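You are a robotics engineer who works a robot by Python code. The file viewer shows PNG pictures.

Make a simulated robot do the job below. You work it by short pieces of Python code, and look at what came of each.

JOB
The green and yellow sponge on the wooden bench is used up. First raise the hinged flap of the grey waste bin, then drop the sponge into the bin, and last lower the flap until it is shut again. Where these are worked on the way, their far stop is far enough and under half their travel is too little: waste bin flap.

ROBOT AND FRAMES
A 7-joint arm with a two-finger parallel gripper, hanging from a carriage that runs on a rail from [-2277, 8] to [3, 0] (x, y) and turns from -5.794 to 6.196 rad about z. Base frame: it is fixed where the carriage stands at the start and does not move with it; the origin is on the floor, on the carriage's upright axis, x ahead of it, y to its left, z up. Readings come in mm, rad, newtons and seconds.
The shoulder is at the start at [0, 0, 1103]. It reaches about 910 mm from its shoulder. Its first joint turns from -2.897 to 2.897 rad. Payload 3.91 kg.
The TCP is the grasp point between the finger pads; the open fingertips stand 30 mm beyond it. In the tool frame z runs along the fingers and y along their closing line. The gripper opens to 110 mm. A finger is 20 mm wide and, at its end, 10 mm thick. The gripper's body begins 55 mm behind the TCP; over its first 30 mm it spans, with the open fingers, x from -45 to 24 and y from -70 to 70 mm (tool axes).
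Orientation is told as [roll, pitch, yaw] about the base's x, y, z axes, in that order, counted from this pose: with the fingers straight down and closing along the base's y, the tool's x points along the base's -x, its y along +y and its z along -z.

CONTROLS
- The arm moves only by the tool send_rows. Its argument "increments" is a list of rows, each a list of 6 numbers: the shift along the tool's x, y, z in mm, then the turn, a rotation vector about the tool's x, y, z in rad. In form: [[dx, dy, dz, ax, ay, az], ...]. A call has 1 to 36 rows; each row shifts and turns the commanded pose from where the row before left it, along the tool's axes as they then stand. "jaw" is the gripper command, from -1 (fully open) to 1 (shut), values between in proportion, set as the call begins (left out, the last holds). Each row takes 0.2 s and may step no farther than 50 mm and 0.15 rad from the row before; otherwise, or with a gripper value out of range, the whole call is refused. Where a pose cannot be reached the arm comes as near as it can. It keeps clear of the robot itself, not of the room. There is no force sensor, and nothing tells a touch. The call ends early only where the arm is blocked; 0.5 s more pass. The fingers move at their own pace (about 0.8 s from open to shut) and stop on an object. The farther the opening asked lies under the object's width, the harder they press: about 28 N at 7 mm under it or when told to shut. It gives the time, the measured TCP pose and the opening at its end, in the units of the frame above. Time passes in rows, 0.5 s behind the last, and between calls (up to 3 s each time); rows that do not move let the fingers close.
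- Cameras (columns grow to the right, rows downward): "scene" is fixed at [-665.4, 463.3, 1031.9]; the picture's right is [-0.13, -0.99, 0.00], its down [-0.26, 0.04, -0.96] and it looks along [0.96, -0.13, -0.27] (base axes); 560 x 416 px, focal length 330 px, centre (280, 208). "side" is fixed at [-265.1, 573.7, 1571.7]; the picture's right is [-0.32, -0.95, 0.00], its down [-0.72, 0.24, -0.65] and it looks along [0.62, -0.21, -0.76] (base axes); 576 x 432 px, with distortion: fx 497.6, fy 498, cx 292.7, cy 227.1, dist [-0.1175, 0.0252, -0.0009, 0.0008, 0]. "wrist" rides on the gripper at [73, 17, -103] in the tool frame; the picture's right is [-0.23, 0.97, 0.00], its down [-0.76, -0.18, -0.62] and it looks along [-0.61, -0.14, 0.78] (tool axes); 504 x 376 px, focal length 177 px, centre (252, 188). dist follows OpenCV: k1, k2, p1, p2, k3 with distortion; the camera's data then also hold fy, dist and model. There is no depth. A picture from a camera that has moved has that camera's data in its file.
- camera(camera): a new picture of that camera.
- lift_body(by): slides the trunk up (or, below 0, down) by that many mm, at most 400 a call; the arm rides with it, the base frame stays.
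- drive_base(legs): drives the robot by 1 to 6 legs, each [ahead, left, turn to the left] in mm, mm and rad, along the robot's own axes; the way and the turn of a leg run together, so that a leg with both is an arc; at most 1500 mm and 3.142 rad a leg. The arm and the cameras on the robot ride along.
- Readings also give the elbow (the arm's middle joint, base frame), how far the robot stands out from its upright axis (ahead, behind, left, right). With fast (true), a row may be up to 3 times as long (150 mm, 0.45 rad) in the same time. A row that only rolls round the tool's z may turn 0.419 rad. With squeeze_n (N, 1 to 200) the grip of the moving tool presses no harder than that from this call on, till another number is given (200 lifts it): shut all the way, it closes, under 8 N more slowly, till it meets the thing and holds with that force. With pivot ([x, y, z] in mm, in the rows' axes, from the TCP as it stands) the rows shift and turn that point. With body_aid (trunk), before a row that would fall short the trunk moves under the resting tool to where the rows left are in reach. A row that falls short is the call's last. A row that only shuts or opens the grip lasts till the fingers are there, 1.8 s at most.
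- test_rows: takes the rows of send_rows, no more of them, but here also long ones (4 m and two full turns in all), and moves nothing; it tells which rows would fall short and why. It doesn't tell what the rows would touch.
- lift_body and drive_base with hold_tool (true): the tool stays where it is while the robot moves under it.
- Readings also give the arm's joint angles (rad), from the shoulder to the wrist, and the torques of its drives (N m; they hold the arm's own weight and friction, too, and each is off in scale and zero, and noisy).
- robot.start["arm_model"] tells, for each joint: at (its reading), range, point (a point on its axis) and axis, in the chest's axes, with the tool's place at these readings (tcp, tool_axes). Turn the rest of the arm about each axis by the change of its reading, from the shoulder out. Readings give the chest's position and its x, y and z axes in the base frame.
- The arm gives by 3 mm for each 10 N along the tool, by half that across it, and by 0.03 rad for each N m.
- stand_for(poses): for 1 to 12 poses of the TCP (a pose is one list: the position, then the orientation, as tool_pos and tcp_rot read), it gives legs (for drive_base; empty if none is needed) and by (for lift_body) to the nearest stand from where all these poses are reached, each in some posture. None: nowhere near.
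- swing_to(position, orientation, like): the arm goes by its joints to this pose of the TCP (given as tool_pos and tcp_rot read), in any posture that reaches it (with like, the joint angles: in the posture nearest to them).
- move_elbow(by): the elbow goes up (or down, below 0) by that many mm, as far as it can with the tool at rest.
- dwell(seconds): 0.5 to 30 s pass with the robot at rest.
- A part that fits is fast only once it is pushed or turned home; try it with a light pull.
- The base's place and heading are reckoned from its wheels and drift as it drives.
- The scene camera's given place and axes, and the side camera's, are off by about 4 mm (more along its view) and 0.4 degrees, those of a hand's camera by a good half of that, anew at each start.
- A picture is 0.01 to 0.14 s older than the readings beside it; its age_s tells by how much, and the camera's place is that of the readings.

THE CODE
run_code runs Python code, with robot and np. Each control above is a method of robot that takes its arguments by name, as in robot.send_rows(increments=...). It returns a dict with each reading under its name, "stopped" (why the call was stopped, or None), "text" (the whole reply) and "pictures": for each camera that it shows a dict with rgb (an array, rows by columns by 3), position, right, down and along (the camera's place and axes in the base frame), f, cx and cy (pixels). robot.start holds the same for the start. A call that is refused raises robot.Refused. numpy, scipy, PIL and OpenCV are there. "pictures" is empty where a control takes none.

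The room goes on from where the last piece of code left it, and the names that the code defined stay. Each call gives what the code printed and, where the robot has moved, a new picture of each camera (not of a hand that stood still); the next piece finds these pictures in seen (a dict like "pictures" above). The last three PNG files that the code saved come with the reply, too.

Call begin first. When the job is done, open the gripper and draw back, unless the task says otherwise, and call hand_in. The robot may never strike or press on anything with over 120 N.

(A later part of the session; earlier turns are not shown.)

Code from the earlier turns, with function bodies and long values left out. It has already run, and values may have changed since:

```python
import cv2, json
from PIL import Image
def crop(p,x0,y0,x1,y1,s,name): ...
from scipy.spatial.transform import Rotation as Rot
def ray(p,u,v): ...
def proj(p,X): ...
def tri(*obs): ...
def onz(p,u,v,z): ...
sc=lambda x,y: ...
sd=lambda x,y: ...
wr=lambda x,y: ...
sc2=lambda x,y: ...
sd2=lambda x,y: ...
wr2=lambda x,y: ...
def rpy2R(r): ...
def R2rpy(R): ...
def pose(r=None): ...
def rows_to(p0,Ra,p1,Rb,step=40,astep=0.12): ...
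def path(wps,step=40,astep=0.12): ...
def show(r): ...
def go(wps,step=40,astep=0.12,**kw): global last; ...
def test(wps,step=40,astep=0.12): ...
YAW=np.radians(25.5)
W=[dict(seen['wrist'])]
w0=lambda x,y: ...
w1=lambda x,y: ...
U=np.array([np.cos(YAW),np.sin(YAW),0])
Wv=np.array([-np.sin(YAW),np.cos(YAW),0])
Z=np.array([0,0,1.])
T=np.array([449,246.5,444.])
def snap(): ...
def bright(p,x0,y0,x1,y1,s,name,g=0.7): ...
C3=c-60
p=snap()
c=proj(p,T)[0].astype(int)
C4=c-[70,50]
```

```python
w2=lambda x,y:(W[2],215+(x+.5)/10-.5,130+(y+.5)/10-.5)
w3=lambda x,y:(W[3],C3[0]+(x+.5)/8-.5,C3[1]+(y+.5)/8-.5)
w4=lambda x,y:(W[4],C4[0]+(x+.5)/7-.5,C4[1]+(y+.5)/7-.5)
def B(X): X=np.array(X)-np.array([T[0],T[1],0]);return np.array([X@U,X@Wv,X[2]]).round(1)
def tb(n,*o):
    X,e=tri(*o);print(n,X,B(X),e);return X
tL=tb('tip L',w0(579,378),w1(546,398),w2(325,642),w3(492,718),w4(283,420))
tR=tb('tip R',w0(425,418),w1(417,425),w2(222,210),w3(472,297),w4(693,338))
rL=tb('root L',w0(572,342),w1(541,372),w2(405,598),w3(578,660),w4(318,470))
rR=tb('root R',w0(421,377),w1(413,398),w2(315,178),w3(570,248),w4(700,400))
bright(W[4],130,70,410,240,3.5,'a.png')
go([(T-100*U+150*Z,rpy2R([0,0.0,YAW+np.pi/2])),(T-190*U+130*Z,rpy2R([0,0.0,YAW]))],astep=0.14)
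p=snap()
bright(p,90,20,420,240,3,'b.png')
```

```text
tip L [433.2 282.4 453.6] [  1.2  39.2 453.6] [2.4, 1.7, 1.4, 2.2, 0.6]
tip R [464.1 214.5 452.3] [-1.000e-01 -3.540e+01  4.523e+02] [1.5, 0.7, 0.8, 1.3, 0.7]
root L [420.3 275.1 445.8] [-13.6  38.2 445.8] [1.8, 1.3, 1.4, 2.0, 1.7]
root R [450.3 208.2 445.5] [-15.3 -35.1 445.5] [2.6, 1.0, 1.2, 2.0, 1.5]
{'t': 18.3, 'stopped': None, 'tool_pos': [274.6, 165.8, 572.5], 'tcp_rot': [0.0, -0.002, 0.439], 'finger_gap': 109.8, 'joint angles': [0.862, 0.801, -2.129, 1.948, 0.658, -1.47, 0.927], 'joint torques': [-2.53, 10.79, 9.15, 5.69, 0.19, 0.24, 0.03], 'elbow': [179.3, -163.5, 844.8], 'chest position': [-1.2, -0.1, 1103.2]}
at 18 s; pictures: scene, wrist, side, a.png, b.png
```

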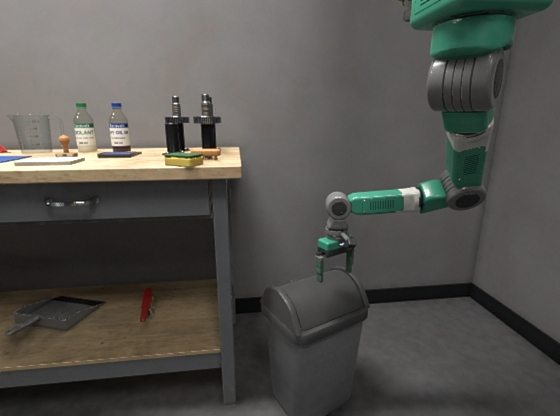

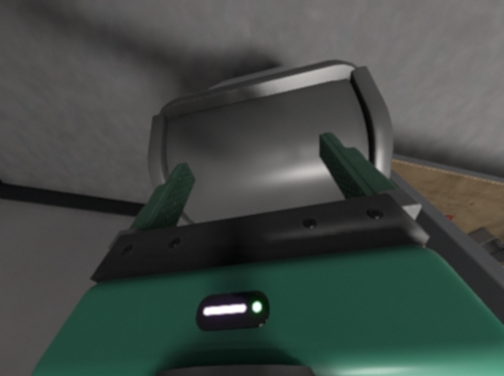

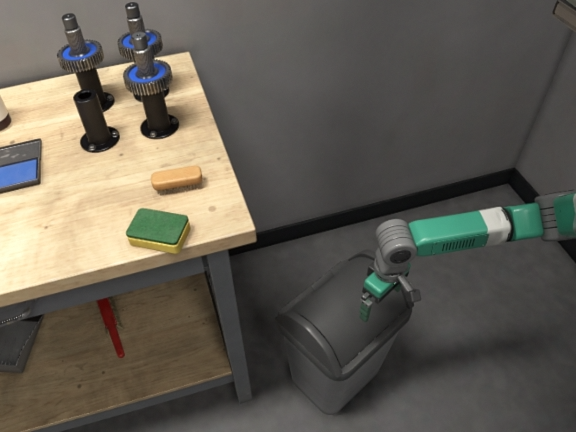

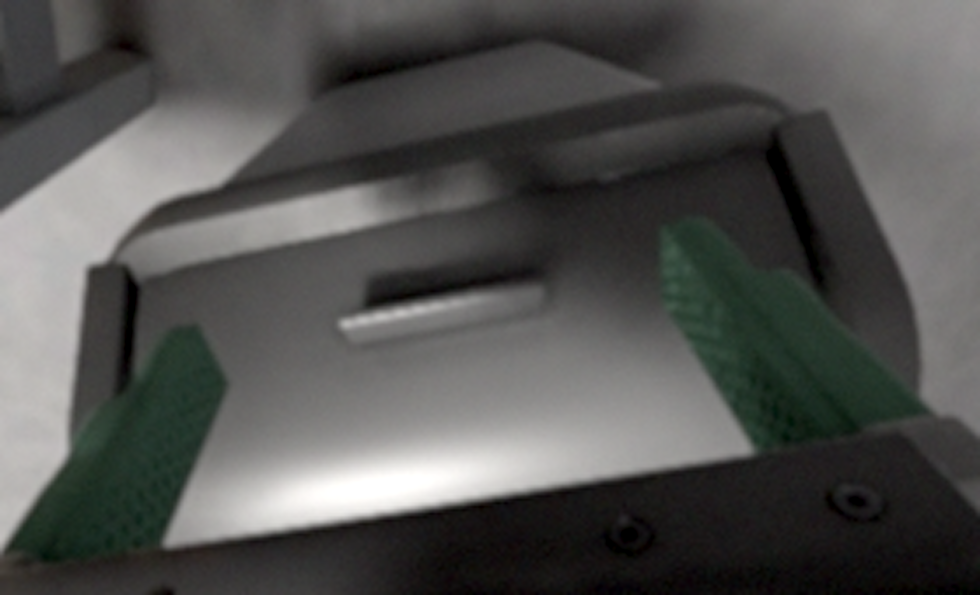

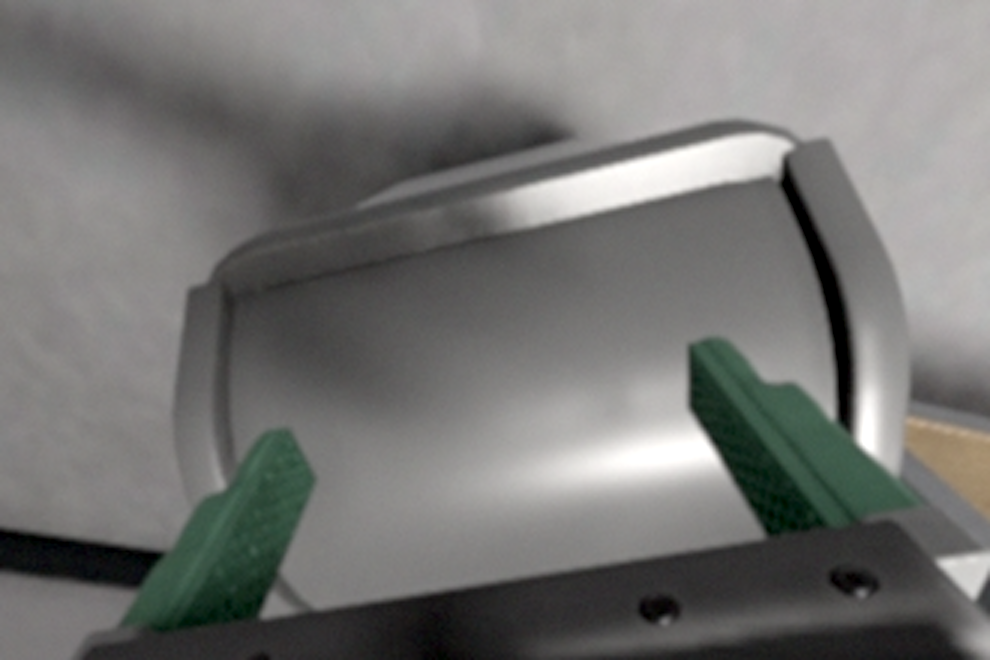

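```python
w5=lambda x,y:(W[5],90+(x+.5)/3-.5,20+(y+.5)/3-.5)
w4b=lambda x,y:(W[4],130+(x+.5)/3.5-.5,70+(y+.5)/3.5-.5)
w2b=lambda x,y:(W[2],100+(x+.5)/2.5-.5,0+(y+.5)/2.5-.5)
fL=tb('flap front L',w0(755,340),w1(695,380),w4b(138,283))
fR=tb('flap front R',w0(262,458),w1(298,460),w4b(768,150),w2b(302,207))
bL=tb('flap back L',w5(780,180),sc(385,487),sd(412,668))
bR=tb('flap back R',w5(230,297),w2b(672,113),w1(185,78))
tb('cheek back L outer',w5(830,142),sc(345,520))
tb('cheek back R outer',w5(190,290),sc(775,343),sd(768,352),w2b(685,38))
tb('cheek front R outer',w4b(825,112),w2b(280,167),w0(237,480),w1(272,470))
tb('cheek front L outer',w4b(88,267),sc(122,310),sd(78,415))
# profile: intersect the flap's side edge rays with plane w=const
def onw(o,w):
    p,u,v=o;o_,d=ray(p,u,v);t=(w-(o_-T)@Wv)/(d@Wv);return B(o_+t*d)
for q in [(780,180),(800,225),(820,275),(832,330),(838,390)]: print('L',onw(w5(*q),B(bL)[1]))
for q in [(695,380),(722,325),(740,260),(748,190),(748,110),(742,40)]: print('L1',onw(w1(*q),B(bL)[1]))
for q in [(298,460),(250,415),(205,345),(172,270),(155,190),(150,130),(160,95)]: print('R1',onw(w1(*q),B(bR)[1]))
```

```text
flap front L [401.2 372.7 400.1] [ 11.2 134.5 400.1] [1.7, 2.0, 0.4]
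flap front R [511.4 130.4 398. ] [   6.3 -131.7  398. ] [2.6, 1.2, 0.5, 1.4]
flap back L [207.1 280.5 394.9] [-203.7  134.8  394.9] [5.3, 8.5, 3.6]
flap back R [313.2  39.  396. ] [-211.9 -128.8  396. ] [0.4, 2.3, 2.0]
cheek back L outer [188.9 300.1 388.1] [-211.7  160.4  388.1] [3.5, 3.5]
cheek back R outer [321.8  13.1 382.9] [-215.3 -155.9  382.9] [2.9, 1.4, 7.3, 7.2]
cheek front R outer [526.9 113.4 392.5] [  13.  -153.7  392.5] [1.1, 2.8, 2.4, 2.8]
cheek front L outer [401.4 397.2 391. ] [ 21.9 156.5 391. ] [2.4, 4.5, 5.1]
L [-202.9  134.8  406.2]
L [-189.2  134.8  428.7]
L [-174.8  134.8  450. ]
L [-157.5  134.8  465. ]
L [-136.4  134.8  476.4]
L1 [ 13.2 134.8 396.3]
L1 [-14.7 134.8 444.4]
L1 [-40.8 134.8 470.4]
L1 [-66.2 134.8 482. ]
L1 [-94.2 134.8 485.5]
L1 [-119.1  134.8  483. ]
R1 [   7.1 -128.8  406. ]
R1 [ -25.7 -128.8  455.2]
R1 [ -62.3 -128.8  479.6]
R1 [ -96.  -128.8  486.8]
R1 [-132.6 -128.8  477.1]
R1 [-162.8 -128.8  462.1]
R1 [-187.2 -128.8  438.5]
at 18 s; pictures: none, as the robot has not moved
```

```python
YAW=np.radians(24.25)
tip=(tL+tR)/2; root=(rL+rR)/2
U=np.array([np.cos(YAW),np.sin(YAW),0]);Wv=np.array([-np.sin(YAW),np.cos(YAW),0])
T=tip.copy();print(T,B(root),B(bL),B(bR),B(fL),B(fR))
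def X(u,w,z): return np.array([T[0],T[1],0])+u*U+w*Wv+z*Z
RB=rpy2R([0,0,YAW])
r=robot.dwell(seconds=0.5);show(r);last=r
go([(X(-20,0,560),RB),(X(2,0,520),RB)],step=30,jaw=-0.8)
r=robot.dwell(seconds=0.5);show(r);last=r
p=snap();bright(p,150,60,370,220,4.5,'a.png')
print(proj(p,[tL,tR,rL,rR]))
```

```text
[448.65 248.45 452.95] [-15.   -0.7 445.6] [-207.1  128.4  394.9] [-209.5 -135.3  396. ] [  7.8 132.8 400.1] [   8.7 -133.4  398. ]
{'t': 18.8, 'stopped': None, 'tool_pos': [274.8, 164.5, 573.1], 'tcp_rot': [0.0, -0.002, 0.441], 'finger_gap': 109.8, 'joint angles': [0.862, 0.803, -2.128, 1.948, 0.66, -1.471, 0.923], 'joint torques': [-2.2, 10.58, 9.14, 5.35, 0.22, 0.21, -0.03], 'elbow': [183.9, -162.4, 843.1], 'chest position': [-1.0, -0.1, 1103.2]}
{'t': 20.8, 'stopped': None, 'tool_pos': [452.0, 247.0, 518.5], 'tcp_rot': [0.003, 0.003, 0.423], 'finger_gap': 99.2, 'joint angles': [0.173, 0.806, -1.55, 1.068, 0.871, -1.246, 0.585], 'joint torques': [-2.1, 19.26, 8.68, 4.02, 0.08, 0.33, 0.04], 'elbow': [261.9, -6.9, 854.3], 'chest position': [-1.0, -0.2, 1103.2]}
{'t': 21.3, 'stopped': None, 'tool_pos': [451.7, 246.8, 518.2], 'tcp_rot': [0.001, 0.001, 0.423], 'finger_gap': 99.2, 'joint angles': [0.176, 0.805, -1.552, 1.072, 0.867, -1.246, 0.586], 'joint torques': [-1.89, 18.92, 8.71, 4.92, 0.13, 0.24, 0.09], 'elbow': [261.6, -4.0, 855.9], 'chest position': [-1.0, -0.1, 1103.2]}
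[[291.01759971 131.35130088]
 [218.41912047 147.26024148]
 [286.7165288  113.85775949]
 [214.21967291 130.81143004]]
at 21 s; pictures: scene, wrist, side, a.png
```

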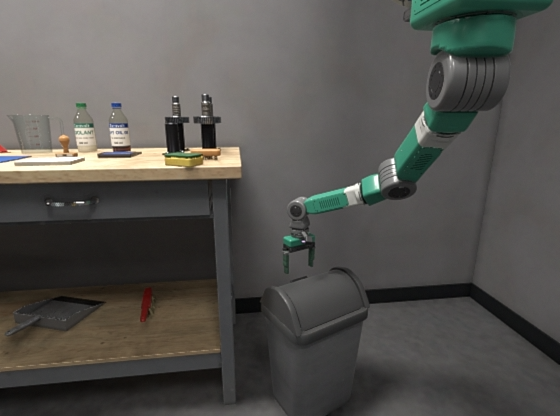

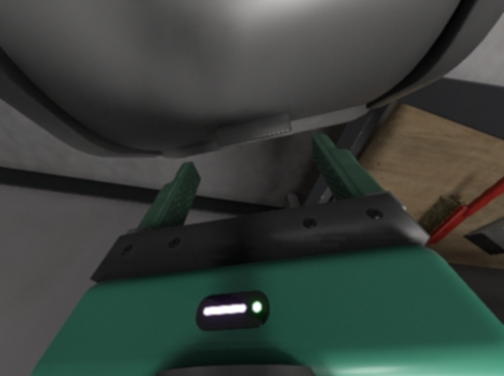

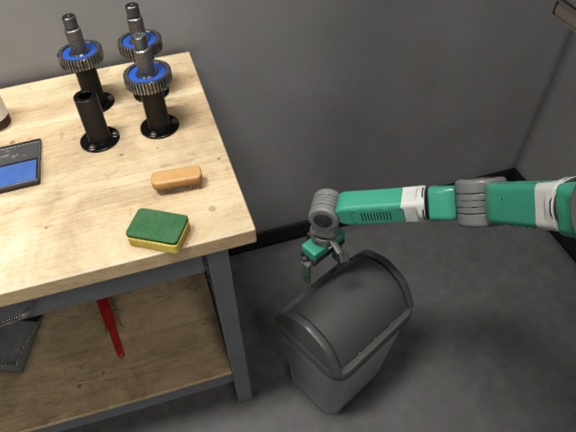

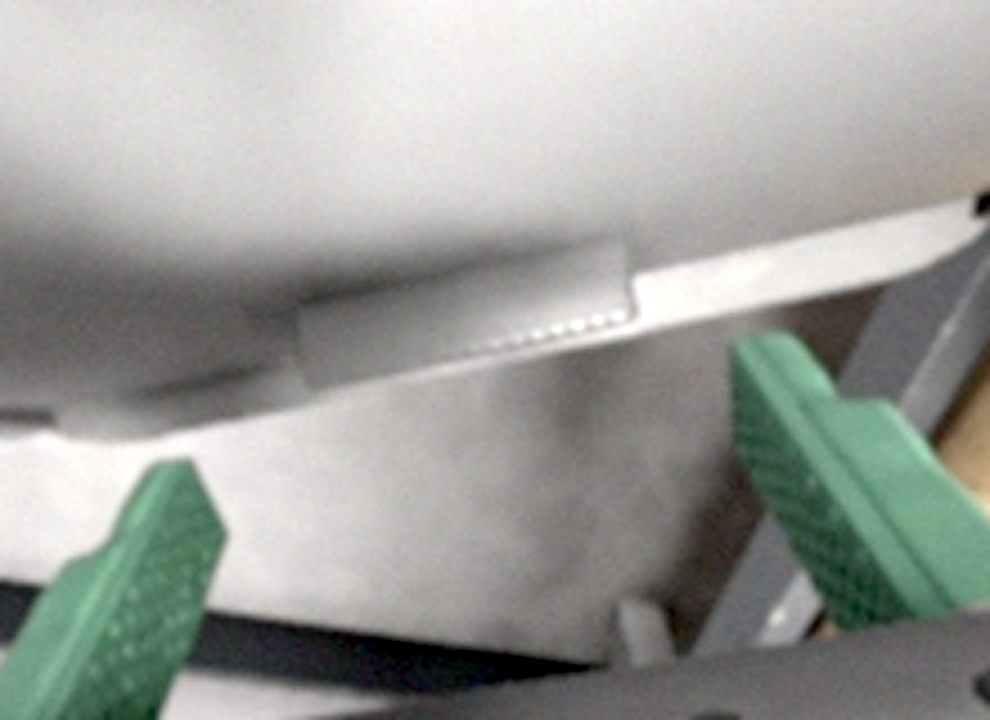

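```python
p0,Rc=pose()
for x in(10,-10):
    for y in (49.6,-49.6):
        print(x,y,(proj(p,p0+Rc@np.array([x,y,30]))[0]-[150,60]+.5)*4.5)
H=X(-208.5,0,396)
def arc(th,pg,Rg,Hh=None):
    Hh=H if Hh is None else Hh
    Q=Rot.from_rotvec(-Wv*np.radians(th)).as_matrix()
    return Hh+Q@(pg-Hh),Q@Rg
pg=X(1,0,472)
print(B(arc(90,pg,RB)[0]))
test([(pg,RB)]+[arc(t,pg,RB) for t in range(5,116,5)],step=49,astep=0.14)
```

```text
10 49.6 [722.79319648 342.10725554]
10 -49.6 [193.8467889  456.01946978]
-10 49.6 [725.73712356 441.75130312]
-10 -49.6 [235.46264744 538.89451355]
[-284.5   -0.   605.5]
every row is in reach
at 21 s; pictures: scene, wrist, side
```

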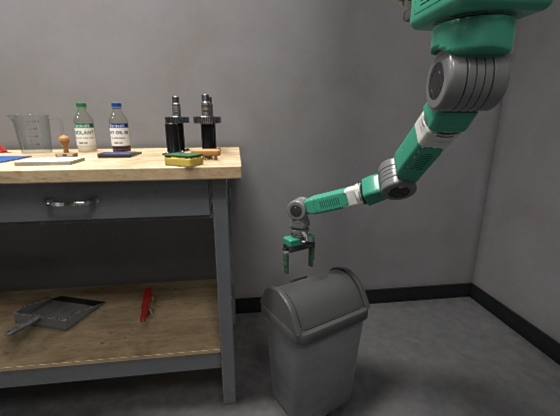

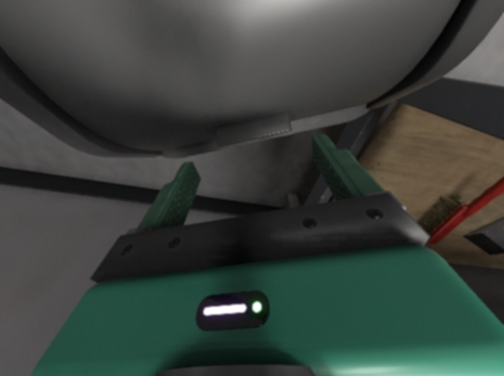

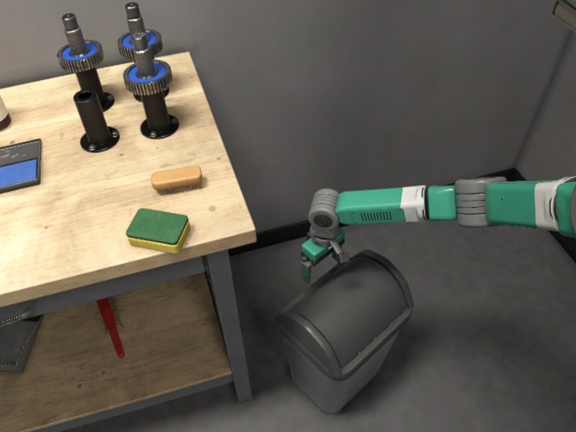

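```python
go([(X(1,0,476),RB)],step=12)
r=robot.dwell(seconds=0.5);last=r;print(B(pose()[0]))
p=snap();bright(p,150,80,370,240,4.5,'a.png')
print((proj(p,[tL,tR,rL,rR])-[150,80]+.5)*4.5)
```

```text
{'t': 22.6, 'stopped': None, 'tool_pos': [448.7, 250.1, 476.9], 'tcp_rot': [0.001, 0.001, 0.422], 'finger_gap': 99.2, 'joint angles': [0.066, 0.784, -1.536, 0.881, 0.901, -1.126, 0.536], 'joint torques': [-2.04, 19.52, 7.45, 3.81, 0.06, 0.16, 0.05], 'elbow': [255.8, 20.6, 854.3], 'chest position': [-1.0, -0.2, 1103.1]}
[  0.6   1.7 476.9]
[[660.07628005 334.3589997 ]
 [259.77720537 414.29795175]
 [636.34623379 238.45192607]
 [235.24135225 326.46010201]]
at 23 s; pictures: scene, wrist, side, a.png
```

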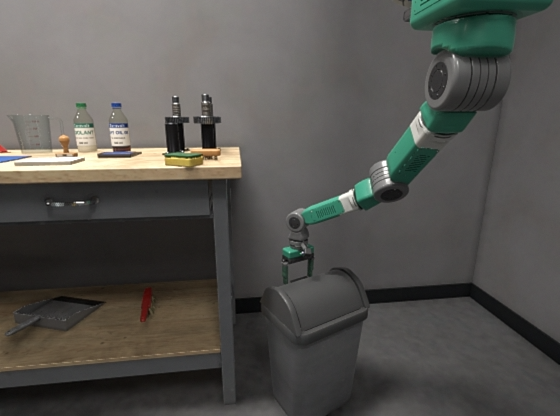

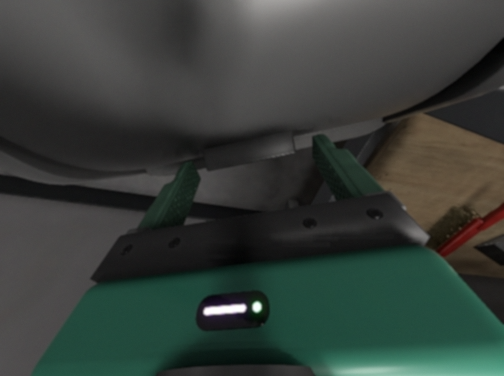

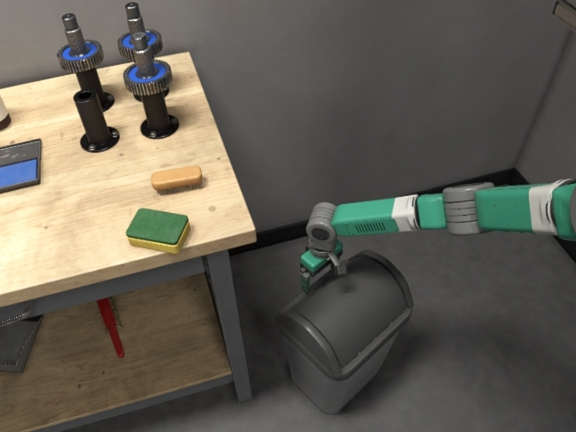

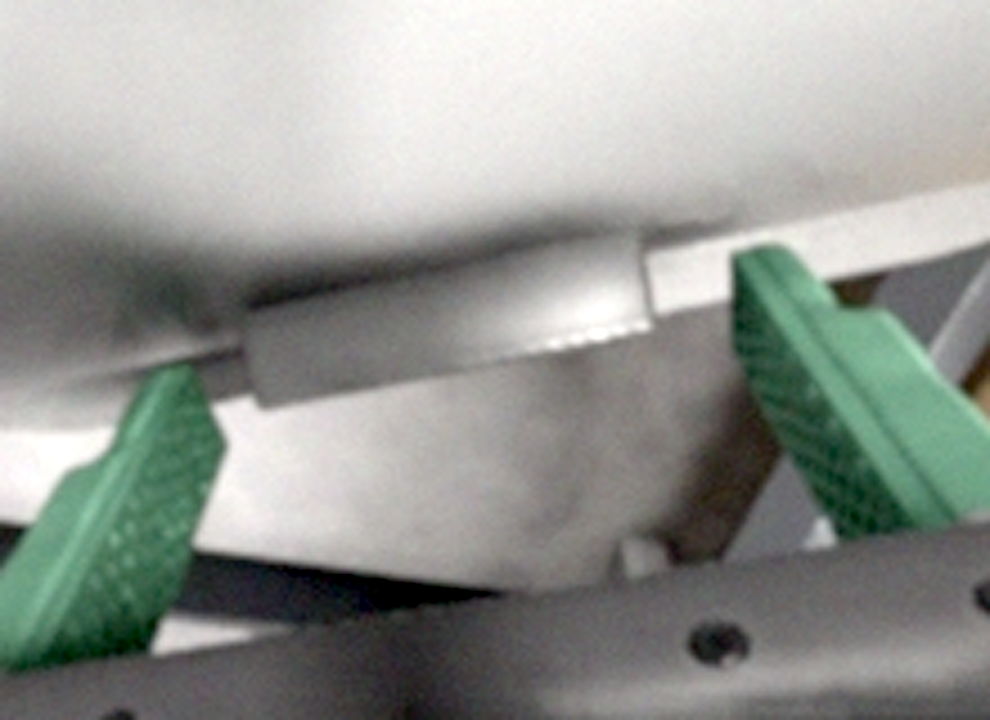

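```python
go([(X(0.5,0,472),RB)],step=12)
def jaw(j,n=5,**kw):
    global last
    last=robot.send_rows(increments=[[0]*6]*n,jaw=j,**kw);show(last)
jaw(1,6,squeeze_n=25)
print(B(pose()[0]))
p=snap();bright(p,150,80,370,240,4.5,'a.png')
```

```text
{'t': 23.7, 'stopped': None, 'tool_pos': [450.8, 248.0, 472.6], 'tcp_rot': [0.001, 0.003, 0.423], 'finger_gap': 99.2, 'joint angles': [0.059, 0.78, -1.531, 0.862, 0.904, -1.114, 0.524], 'joint torques': [-1.87, 19.8, 7.6, 3.85, 0.07, 0.28, 0.13], 'elbow': [253.2, 24.2, 849.3], 'chest position': [-1.0, -0.1, 1103.1]}
{'t': 25.8, 'stopped': None, 'tool_pos': [450.8, 248.4, 472.6], 'tcp_rot': [0.003, 0.001, 0.423], 'finger_gap': 74.8, 'joint angles': [0.059, 0.778, -1.531, 0.86, 0.904, -1.114, 0.524], 'joint torques': [-2.44, 19.8, 7.96, 3.5, 0.07, 0.28, 0.07], 'elbow': [253.2, 24.2, 849.3], 'chest position': [-1.0, -0.1, 1103.1]}
[  1.9  -0.9 472.6]
at 26 s; pictures: scene, wrist, side, a.png
```

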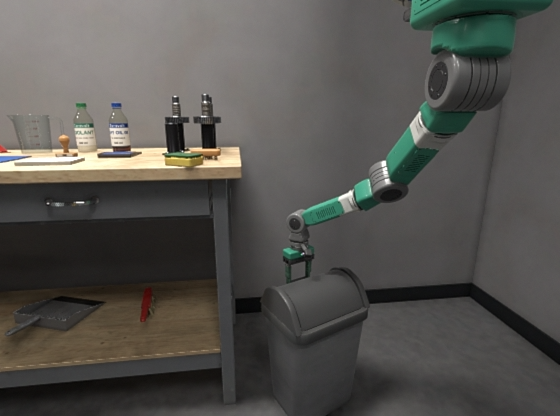

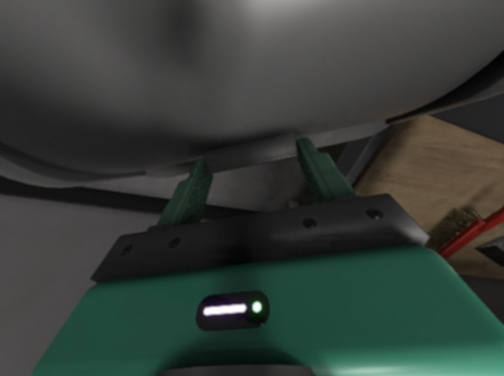

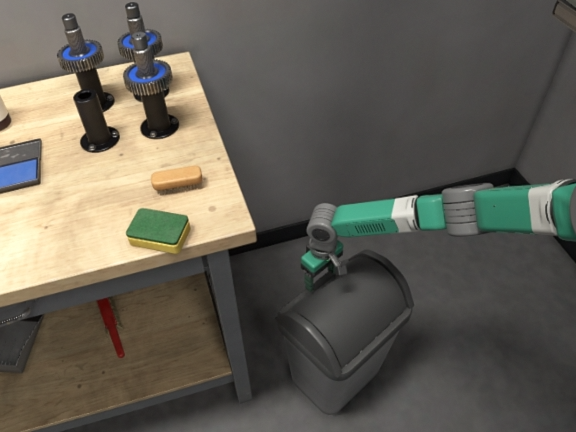

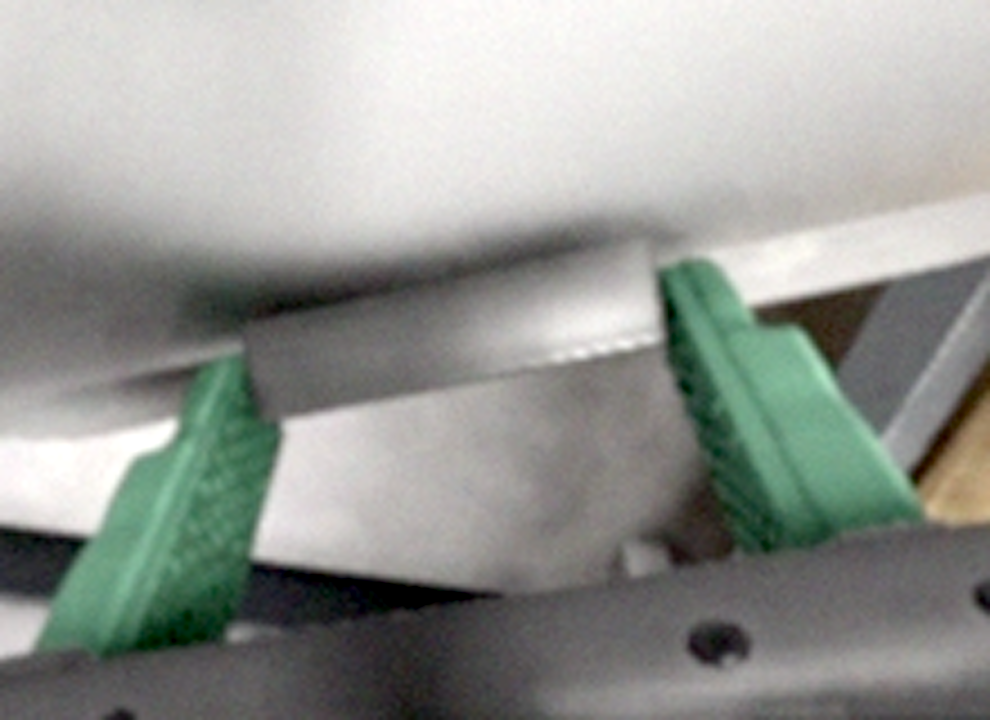

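```python
PG,RG=pose(); GRIP0=W[-1]; TH=0
S0={k:robot.camera(camera=k)['pictures'][k] for k in('scene','side')}
def swing(dth,st=2.0):
    global last,TH
    n=int(np.ceil(abs(dth)/st));rows=[]
    for i in range(n):
        a,Ra=arc(TH+dth*i/n,PG,RG);b,Rb=arc(TH+dth*(i+1)/n,PG,RG)
        rows+=rows_to(a,Ra,b,Rb,49,0.14)
    last=robot.send_rows(increments=rows);TH+=dth;show(last)
    if last['stopped']:print(last['text'])
    print('TH',TH,'err',B(pose()[0])-B(arc(TH,PG,RG)[0]))
def look():
    p=snap();bright(p,150,80,370,240,4.5,'a.png')
    a=robot.camera(camera='scene')['pictures']['scene'];b=robot.camera(camera='side')['pictures']['side']
    bright(a,240,200,420,416,4.5,'b.png');bright(b,260,200,470,432,4.2,'c.png')
    return a,b
swing(10,1.25);_=look()
```

```text
{'t': 27.9, 'stopped': None, 'tool_pos': [436.8, 243.1, 506.5], 'tcp_rot': [-0.001, -0.178, 0.426], 'finger_gap': 75.0, 'joint angles': [0.351, 0.744, -1.702, 1.276, 0.654, -1.134, 0.728], 'joint torques': [-2.52, 16.26, 8.6, 5.62, 0.4, 0.01, 0.04], 'elbow': [235.6, -45.7, 836.6], 'chest position': [0.9, -0.4, 1102.0]}
TH 10 err [ 1.6  0.9 -1.5]
at 28 s; pictures: scene, wrist, side, a.png, b.png, c.png
```

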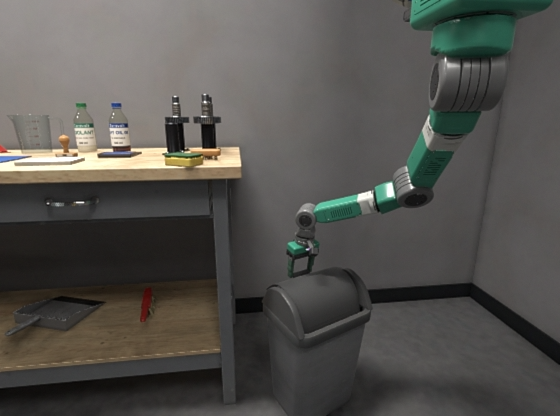

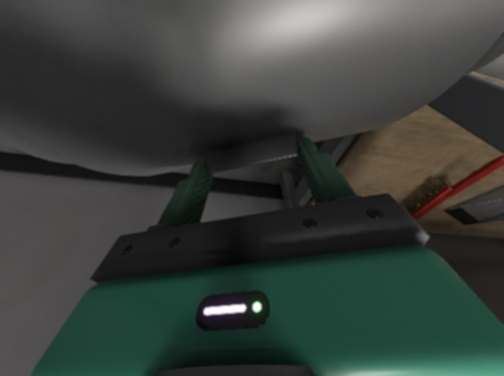

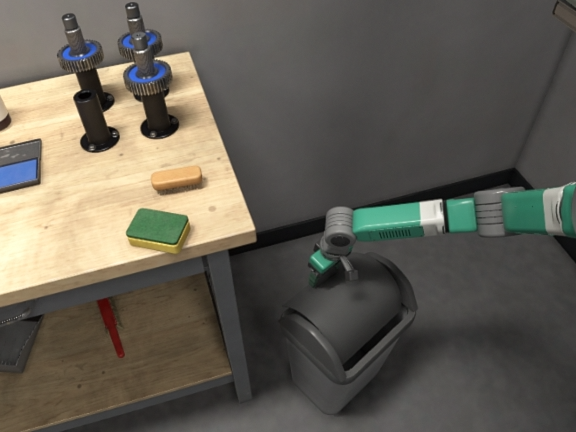

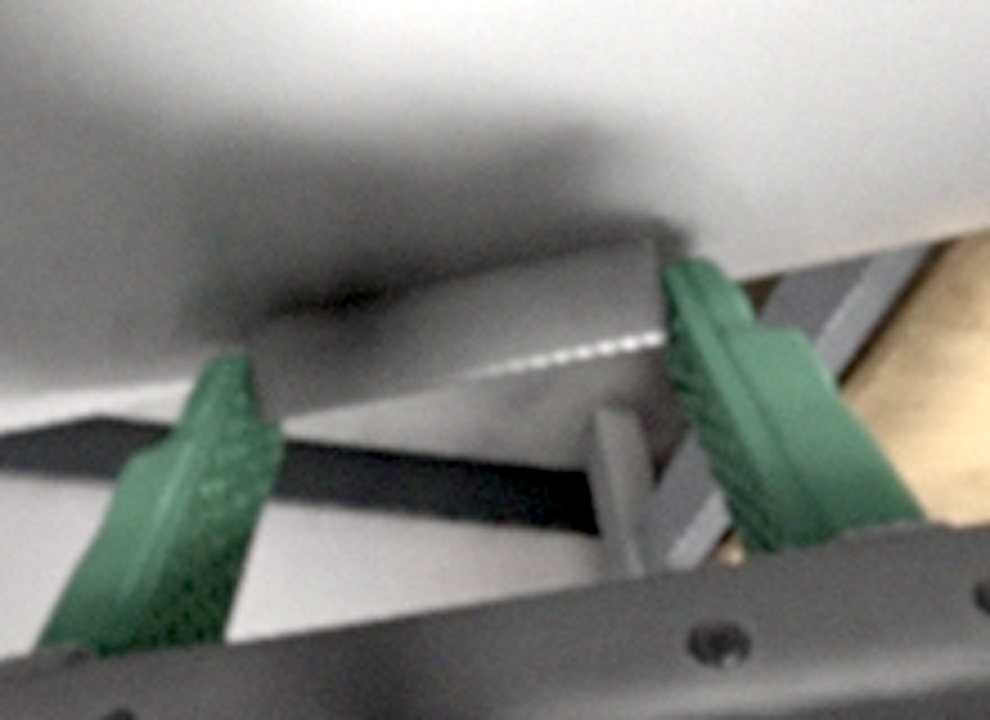

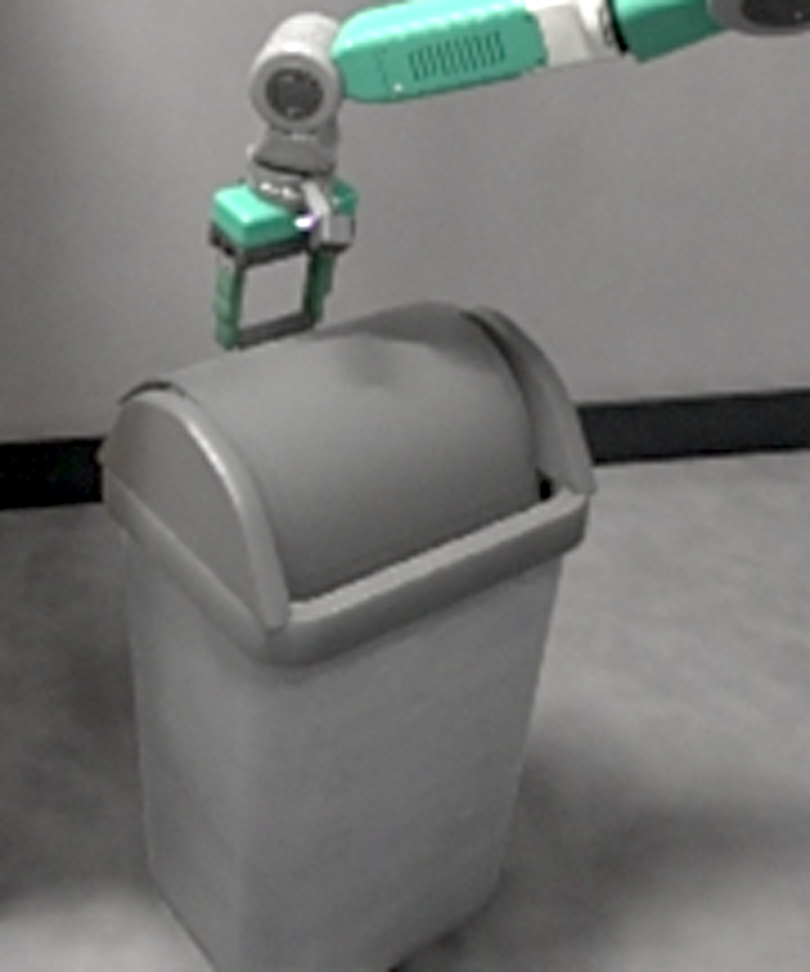

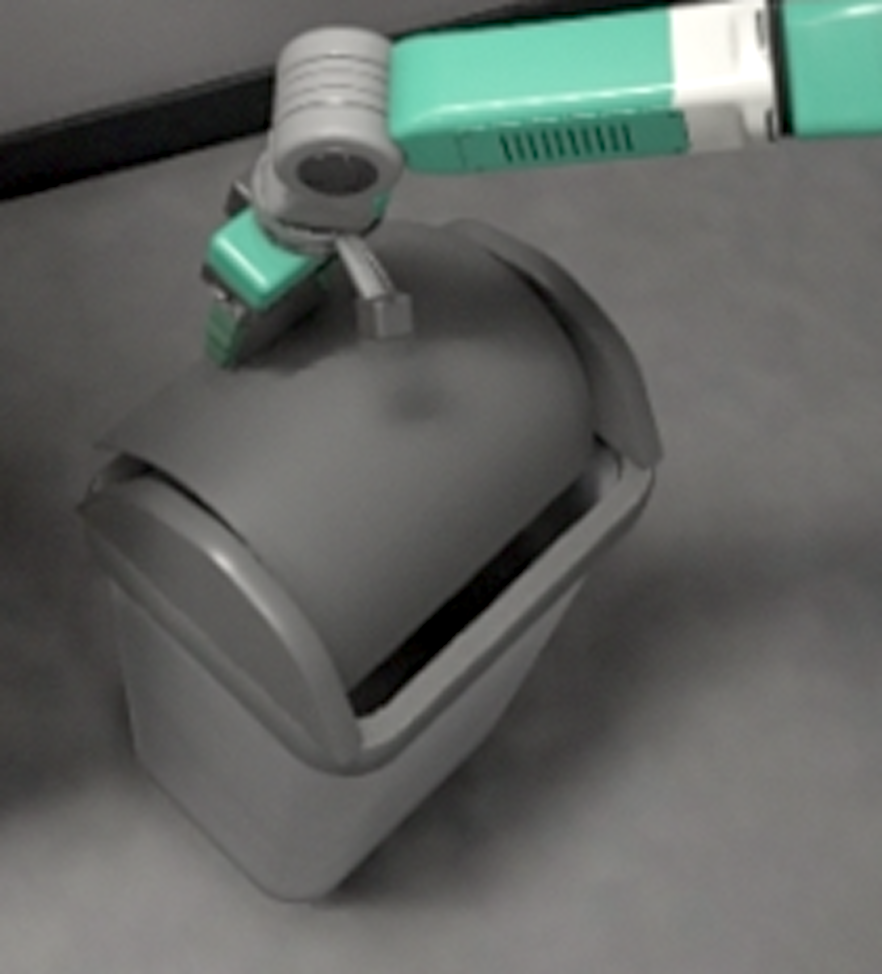

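```python
S1={'scene':_[0],'side':_[1]};GRIP1=W[-1]
def pair(a,b,x0,y0,x1,y1,s,name):
    ims=[]
    for p in(a,b):
        im=p['rgb'][y0:y1,x0:x1].astype(np.float32)
        im=cv2.resize(im,None,fx=s,fy=s,interpolation=cv2.INTER_CUBIC)
        ims.append(np.clip((im-10)/100,0,1)**0.8*255)
    Image.fromarray(np.hstack(ims).astype(np.uint8)).save(name)
pair(S0['scene'],S1['scene'],250,255,385,416,5,'a.png')
pair(S0['side'],S1['side'],270,240,425,420,5,'b.png')
pair(GRIP0,GRIP1,0,0,504,220,1.6,'c.png')
```

```text
at 28 s; pictures: a.png, b.png, c.png
```

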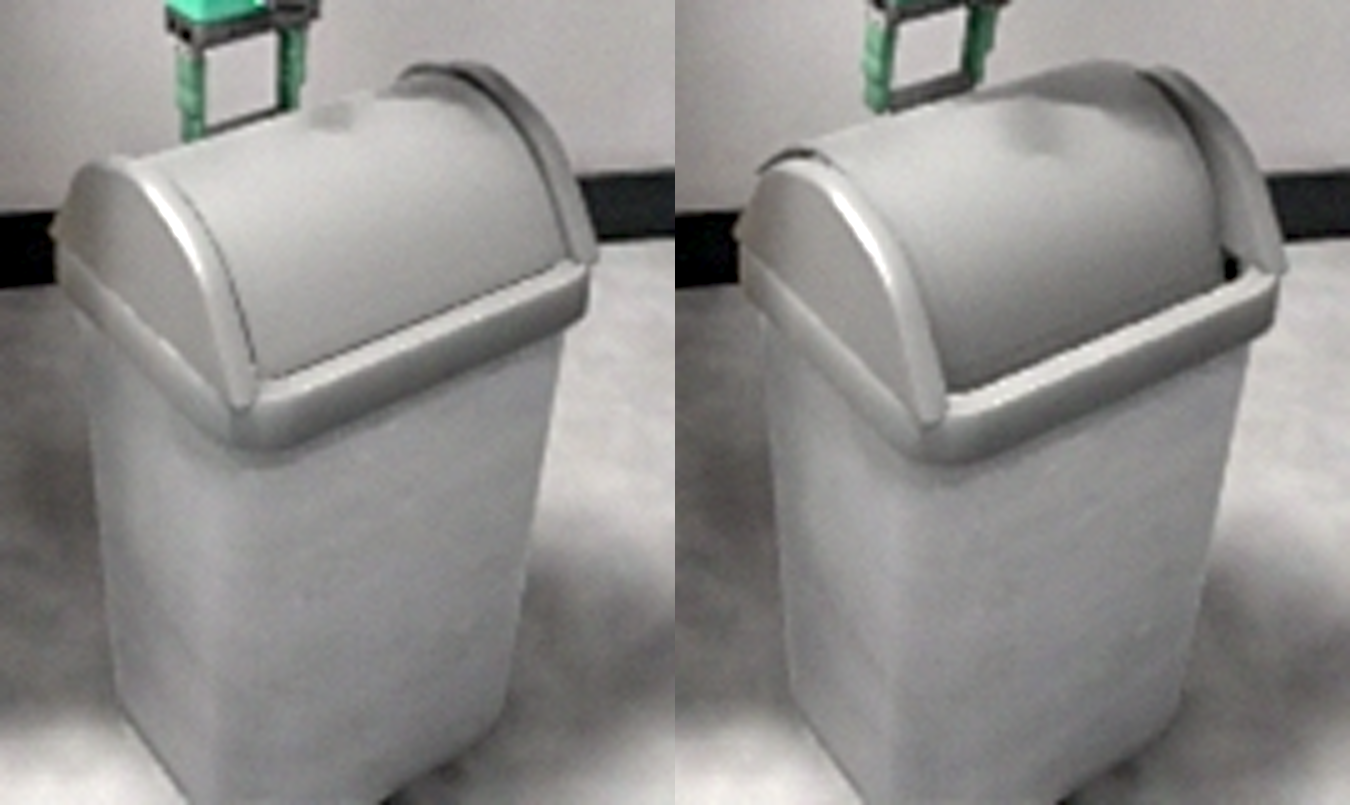

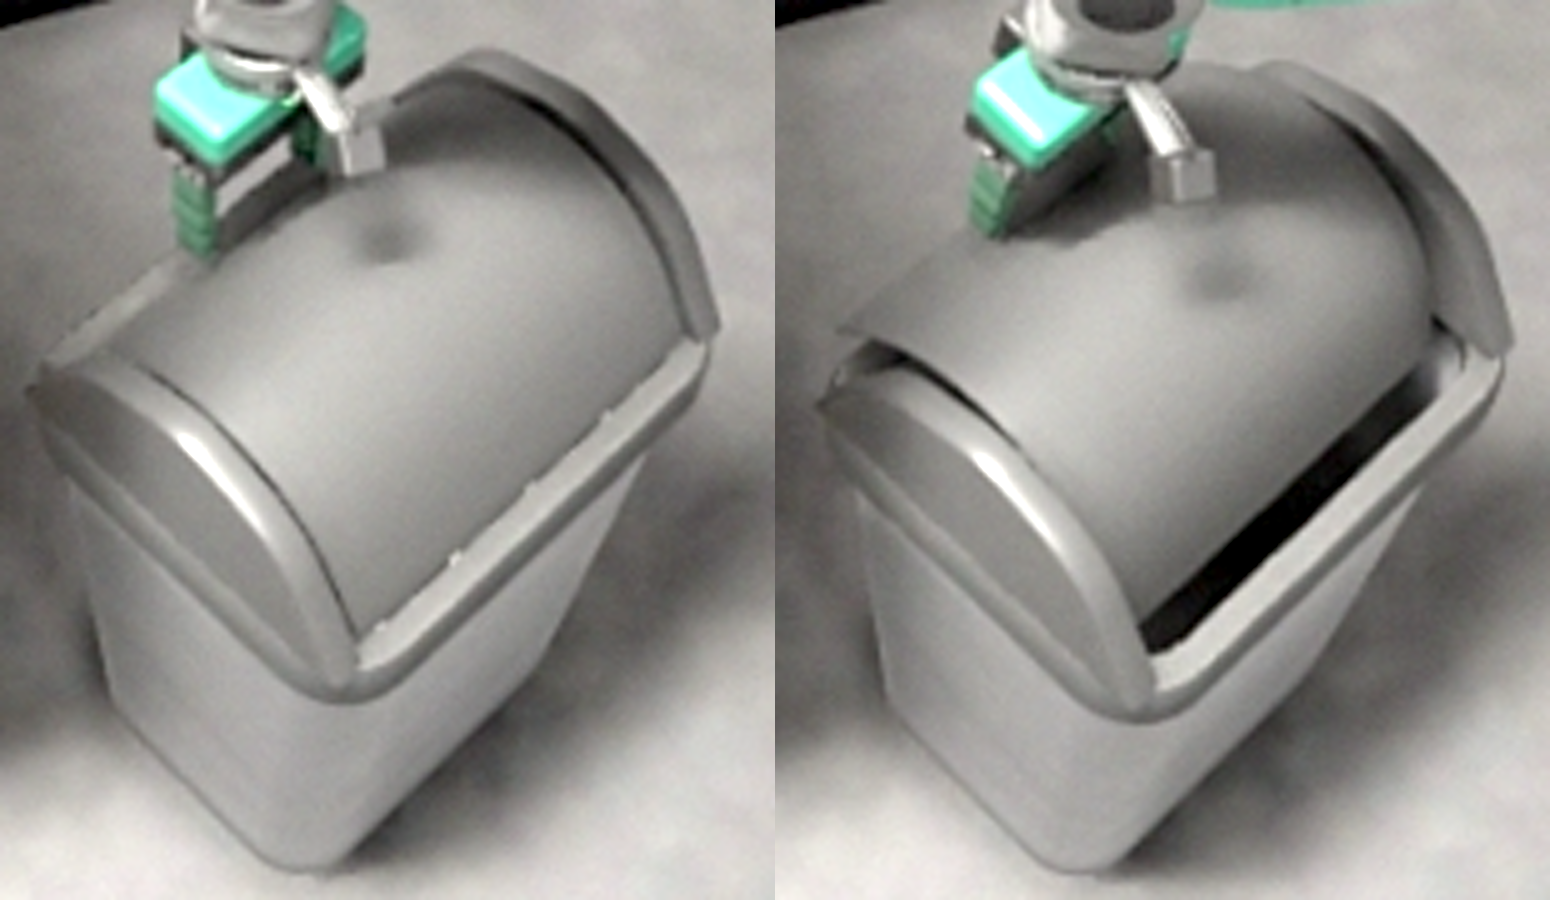

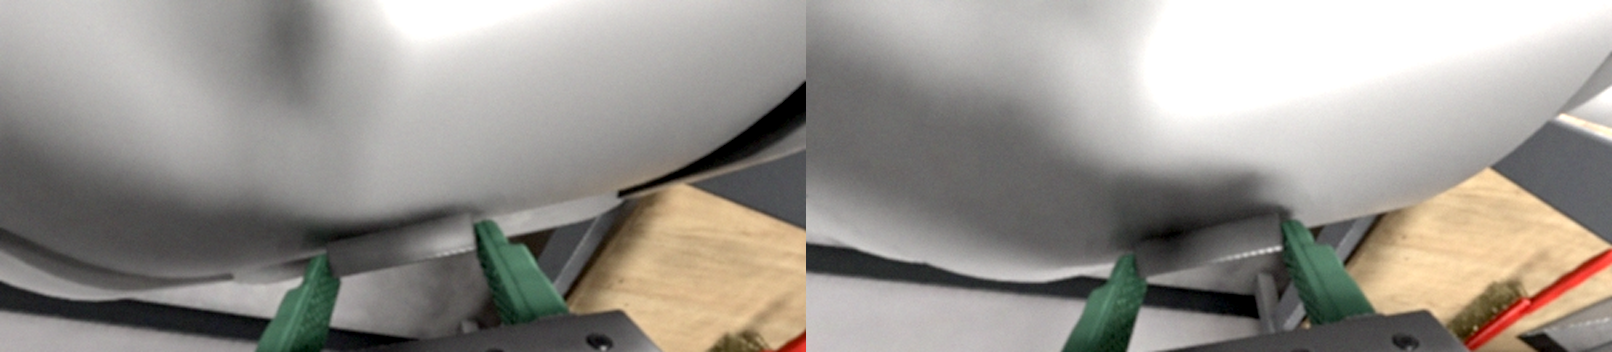

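```python
from scipy.optimize import least_squares
def sA(S,x,y): return (S['scene'],250+(x+.5)/5-.5,255+(y+.5)/5-.5)
def sB(S,x,y): return (S['side'],270+(x+.5)/5-.5,240+(y+.5)/5-.5)
pts={'bR':((598,260),(718,325),(613,270),(739,342)),'fL':((50,232),(25,392),(60,233),(40,405)),'bL':((238,405),(335,685),(253,420),(355,703))}
for k,(a,b,c,d) in pts.items():
    x0=B(tri(sA(S0,*a),sB(S0,*b))[0]);x1=B(tri(sA(S1,*c),sB(S1,*d))[0]);print(k,x0,x1,x1-x0)
print('flap fL after',B(tri(sA(S1,80,170),sB(S1,60,328))[0]),onw(sB(S1,60,328),133),onw(sA(S1,80,170),133))
print('flap fL before',onw(sB(S0,75,368),133))
print('foot',B(onz(*sB(S0,300,868),0)),B(onz(*sB(S0,110,700),0)),B(onz(*sB(S0,535,670),0)))
# flow of bin
def flow(a,b,pt,r=7):
    A=cv2.cvtColor(a['rgb'],cv2.COLOR_RGB2GRAY);Bb=cv2.cvtColor(b['rgb'],cv2.COLOR_RGB2GRAY)
    q,st,e=cv2.calcOpticalFlowPyrLK(A,Bb,np.array([[pt]],np.float32),None,winSize=(2*r+1,2*r+1),maxLevel=1)
    return (q[0,0]-np.array(pt)).round(2)
BP={'side':[(338,376),(309,328),(279,322),(330,412)],'scene':[(299,342),(284,295),(263,308),(366,317)]}
def binflow(S):
    for k in BP: print(k,[list(flow(S0[k],S[k],pt)) for pt in BP[k]])
binflow(S1)
for phi in(1,2):
    Q=Rot.from_rotvec(-Wv*np.radians(phi)).as_matrix();F=X(-180,0,0)
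    for k in BP:
        for nm,pt in(('bL',X(-212,150,380)),('apexL',X(-130,150,480))):
            print(phi,k,nm,proj(S0[k],pt)[0].round(1),(proj(S0[k],F+Q@(pt-F))-proj(S0[k],pt))[0].round(2))
```

```text
bR [-205.3 -167.2  375.8] [-220.5 -166.5  376.1] [-15.2   0.7   0.3]
fL [ 28.2 150.4 380.2] [ 13.1 151.4 387.1] [-15.1   1.    6.9]
bL [-207.1  147.1  379.1] [-220.1  145.3  375.8] [-13.   -1.8  -3.3]
flap fL after [ 24.  127.1 425.9] [ 19.6 133.  436.3] [  9.9 133.  434.8]
flap fL before [  8.3 133.  409.1]
foot [-179.2  116.4    0. ] [-12.4 127.5   0. ] [-192.   -95.6   -0. ]
side [[np.float64(4.12), np.float64(3.9)], [np.float64(4.09), np.float64(3.58)], [np.float64(10.73), np.float64(-8.0)], [np.float64(0.19), np.float64(0.56)]]
scene [[np.float64(2.5), np.float64(2.89)], [np.float64(2.12), np.float64(1.09)], [np.float64(1.38), np.float64(-0.24)], [np.float64(2.48), np.float64(2.27)]]
1 side bL [338.3 378.1] [1.87 1.89]
1 side apexL [317.1 338.2] [2.43 2.1 ]
1 scene bL [296.4 336.8] [1.23 1.35]
1 scene apexL [282.3 295.9] [1.41 0.95]
2 side bL [338.3 378.1] [3.73 3.81]
2 side apexL [317.1 338.2] [4.87 4.24]
2 scene bL [296.4 336.8] [2.46 2.75]
2 scene apexL [282.3 295.9] [2.83 1.95]
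at 28 s; pictures: none, as the robot has not moved
```

```python
G0=X(-3,-0.9,451);gt=RG.T@(G0-PG);print(gt)
def gp(): 
    p,R=pose();return B(p+R@gt)
def tilt(t): return Rot.from_rotvec(-Wv*np.radians(t)).as_matrix()@RG
def gpose(u,z,t):
    R=tilt(t);return X(u,-0.9,z)-R@gt,R
print(gp())
go([gpose(1.5,479,10)],step=3)
print(gp())
def look2():
    global S1
    p=snap();bright(p,150,80,370,240,3,'c.png')
    S1={k:robot.camera(camera=k)['pictures'][k] for k in('scene','side')}
    pair(S0['scene'],S1['scene'],250,235,385,416,4.5,'a.png')
    pair(S0['side'],S1['side'],270,220,425,420,4.5,'b.png')
    for k in BP: print(k,[[float(v) for v in flow(S0[k],S1[k],pt).astype(float).round(2)] for pt in BP[k]])
look2()
```

```text
[ 4.91815678 -0.0373783  21.60491405]
[-1.400e+01 -1.000e-01  4.844e+02]
{'t': 29.4, 'stopped': None, 'tool_pos': [449.2, 248.8, 504.6], 'tcp_rot': [-0.001, -0.167, 0.424], 'finger_gap': 74.8, 'joint angles': [0.278, 0.757, -1.649, 1.183, 0.695, -1.11, 0.693], 'joint torques': [-1.27, 17.32, 8.92, 3.43, 0.22, 0.1, -0.03], 'elbow': [239.5, -30.1, 840.0], 'chest position': [0.8, 0.0, 1102.0]}
[ -0.6   0.  482.5]
side [[0.47, 0.69], [0.5, 0.78], [8.3, -10.63], [0.15, 0.42]]
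scene [[0.32, 0.56], [0.19, 0.29], [-0.06, -0.0], [0.15, 0.32]]
at 29 s; pictures: scene, wrist, side, c.png, a.png, b.png
```

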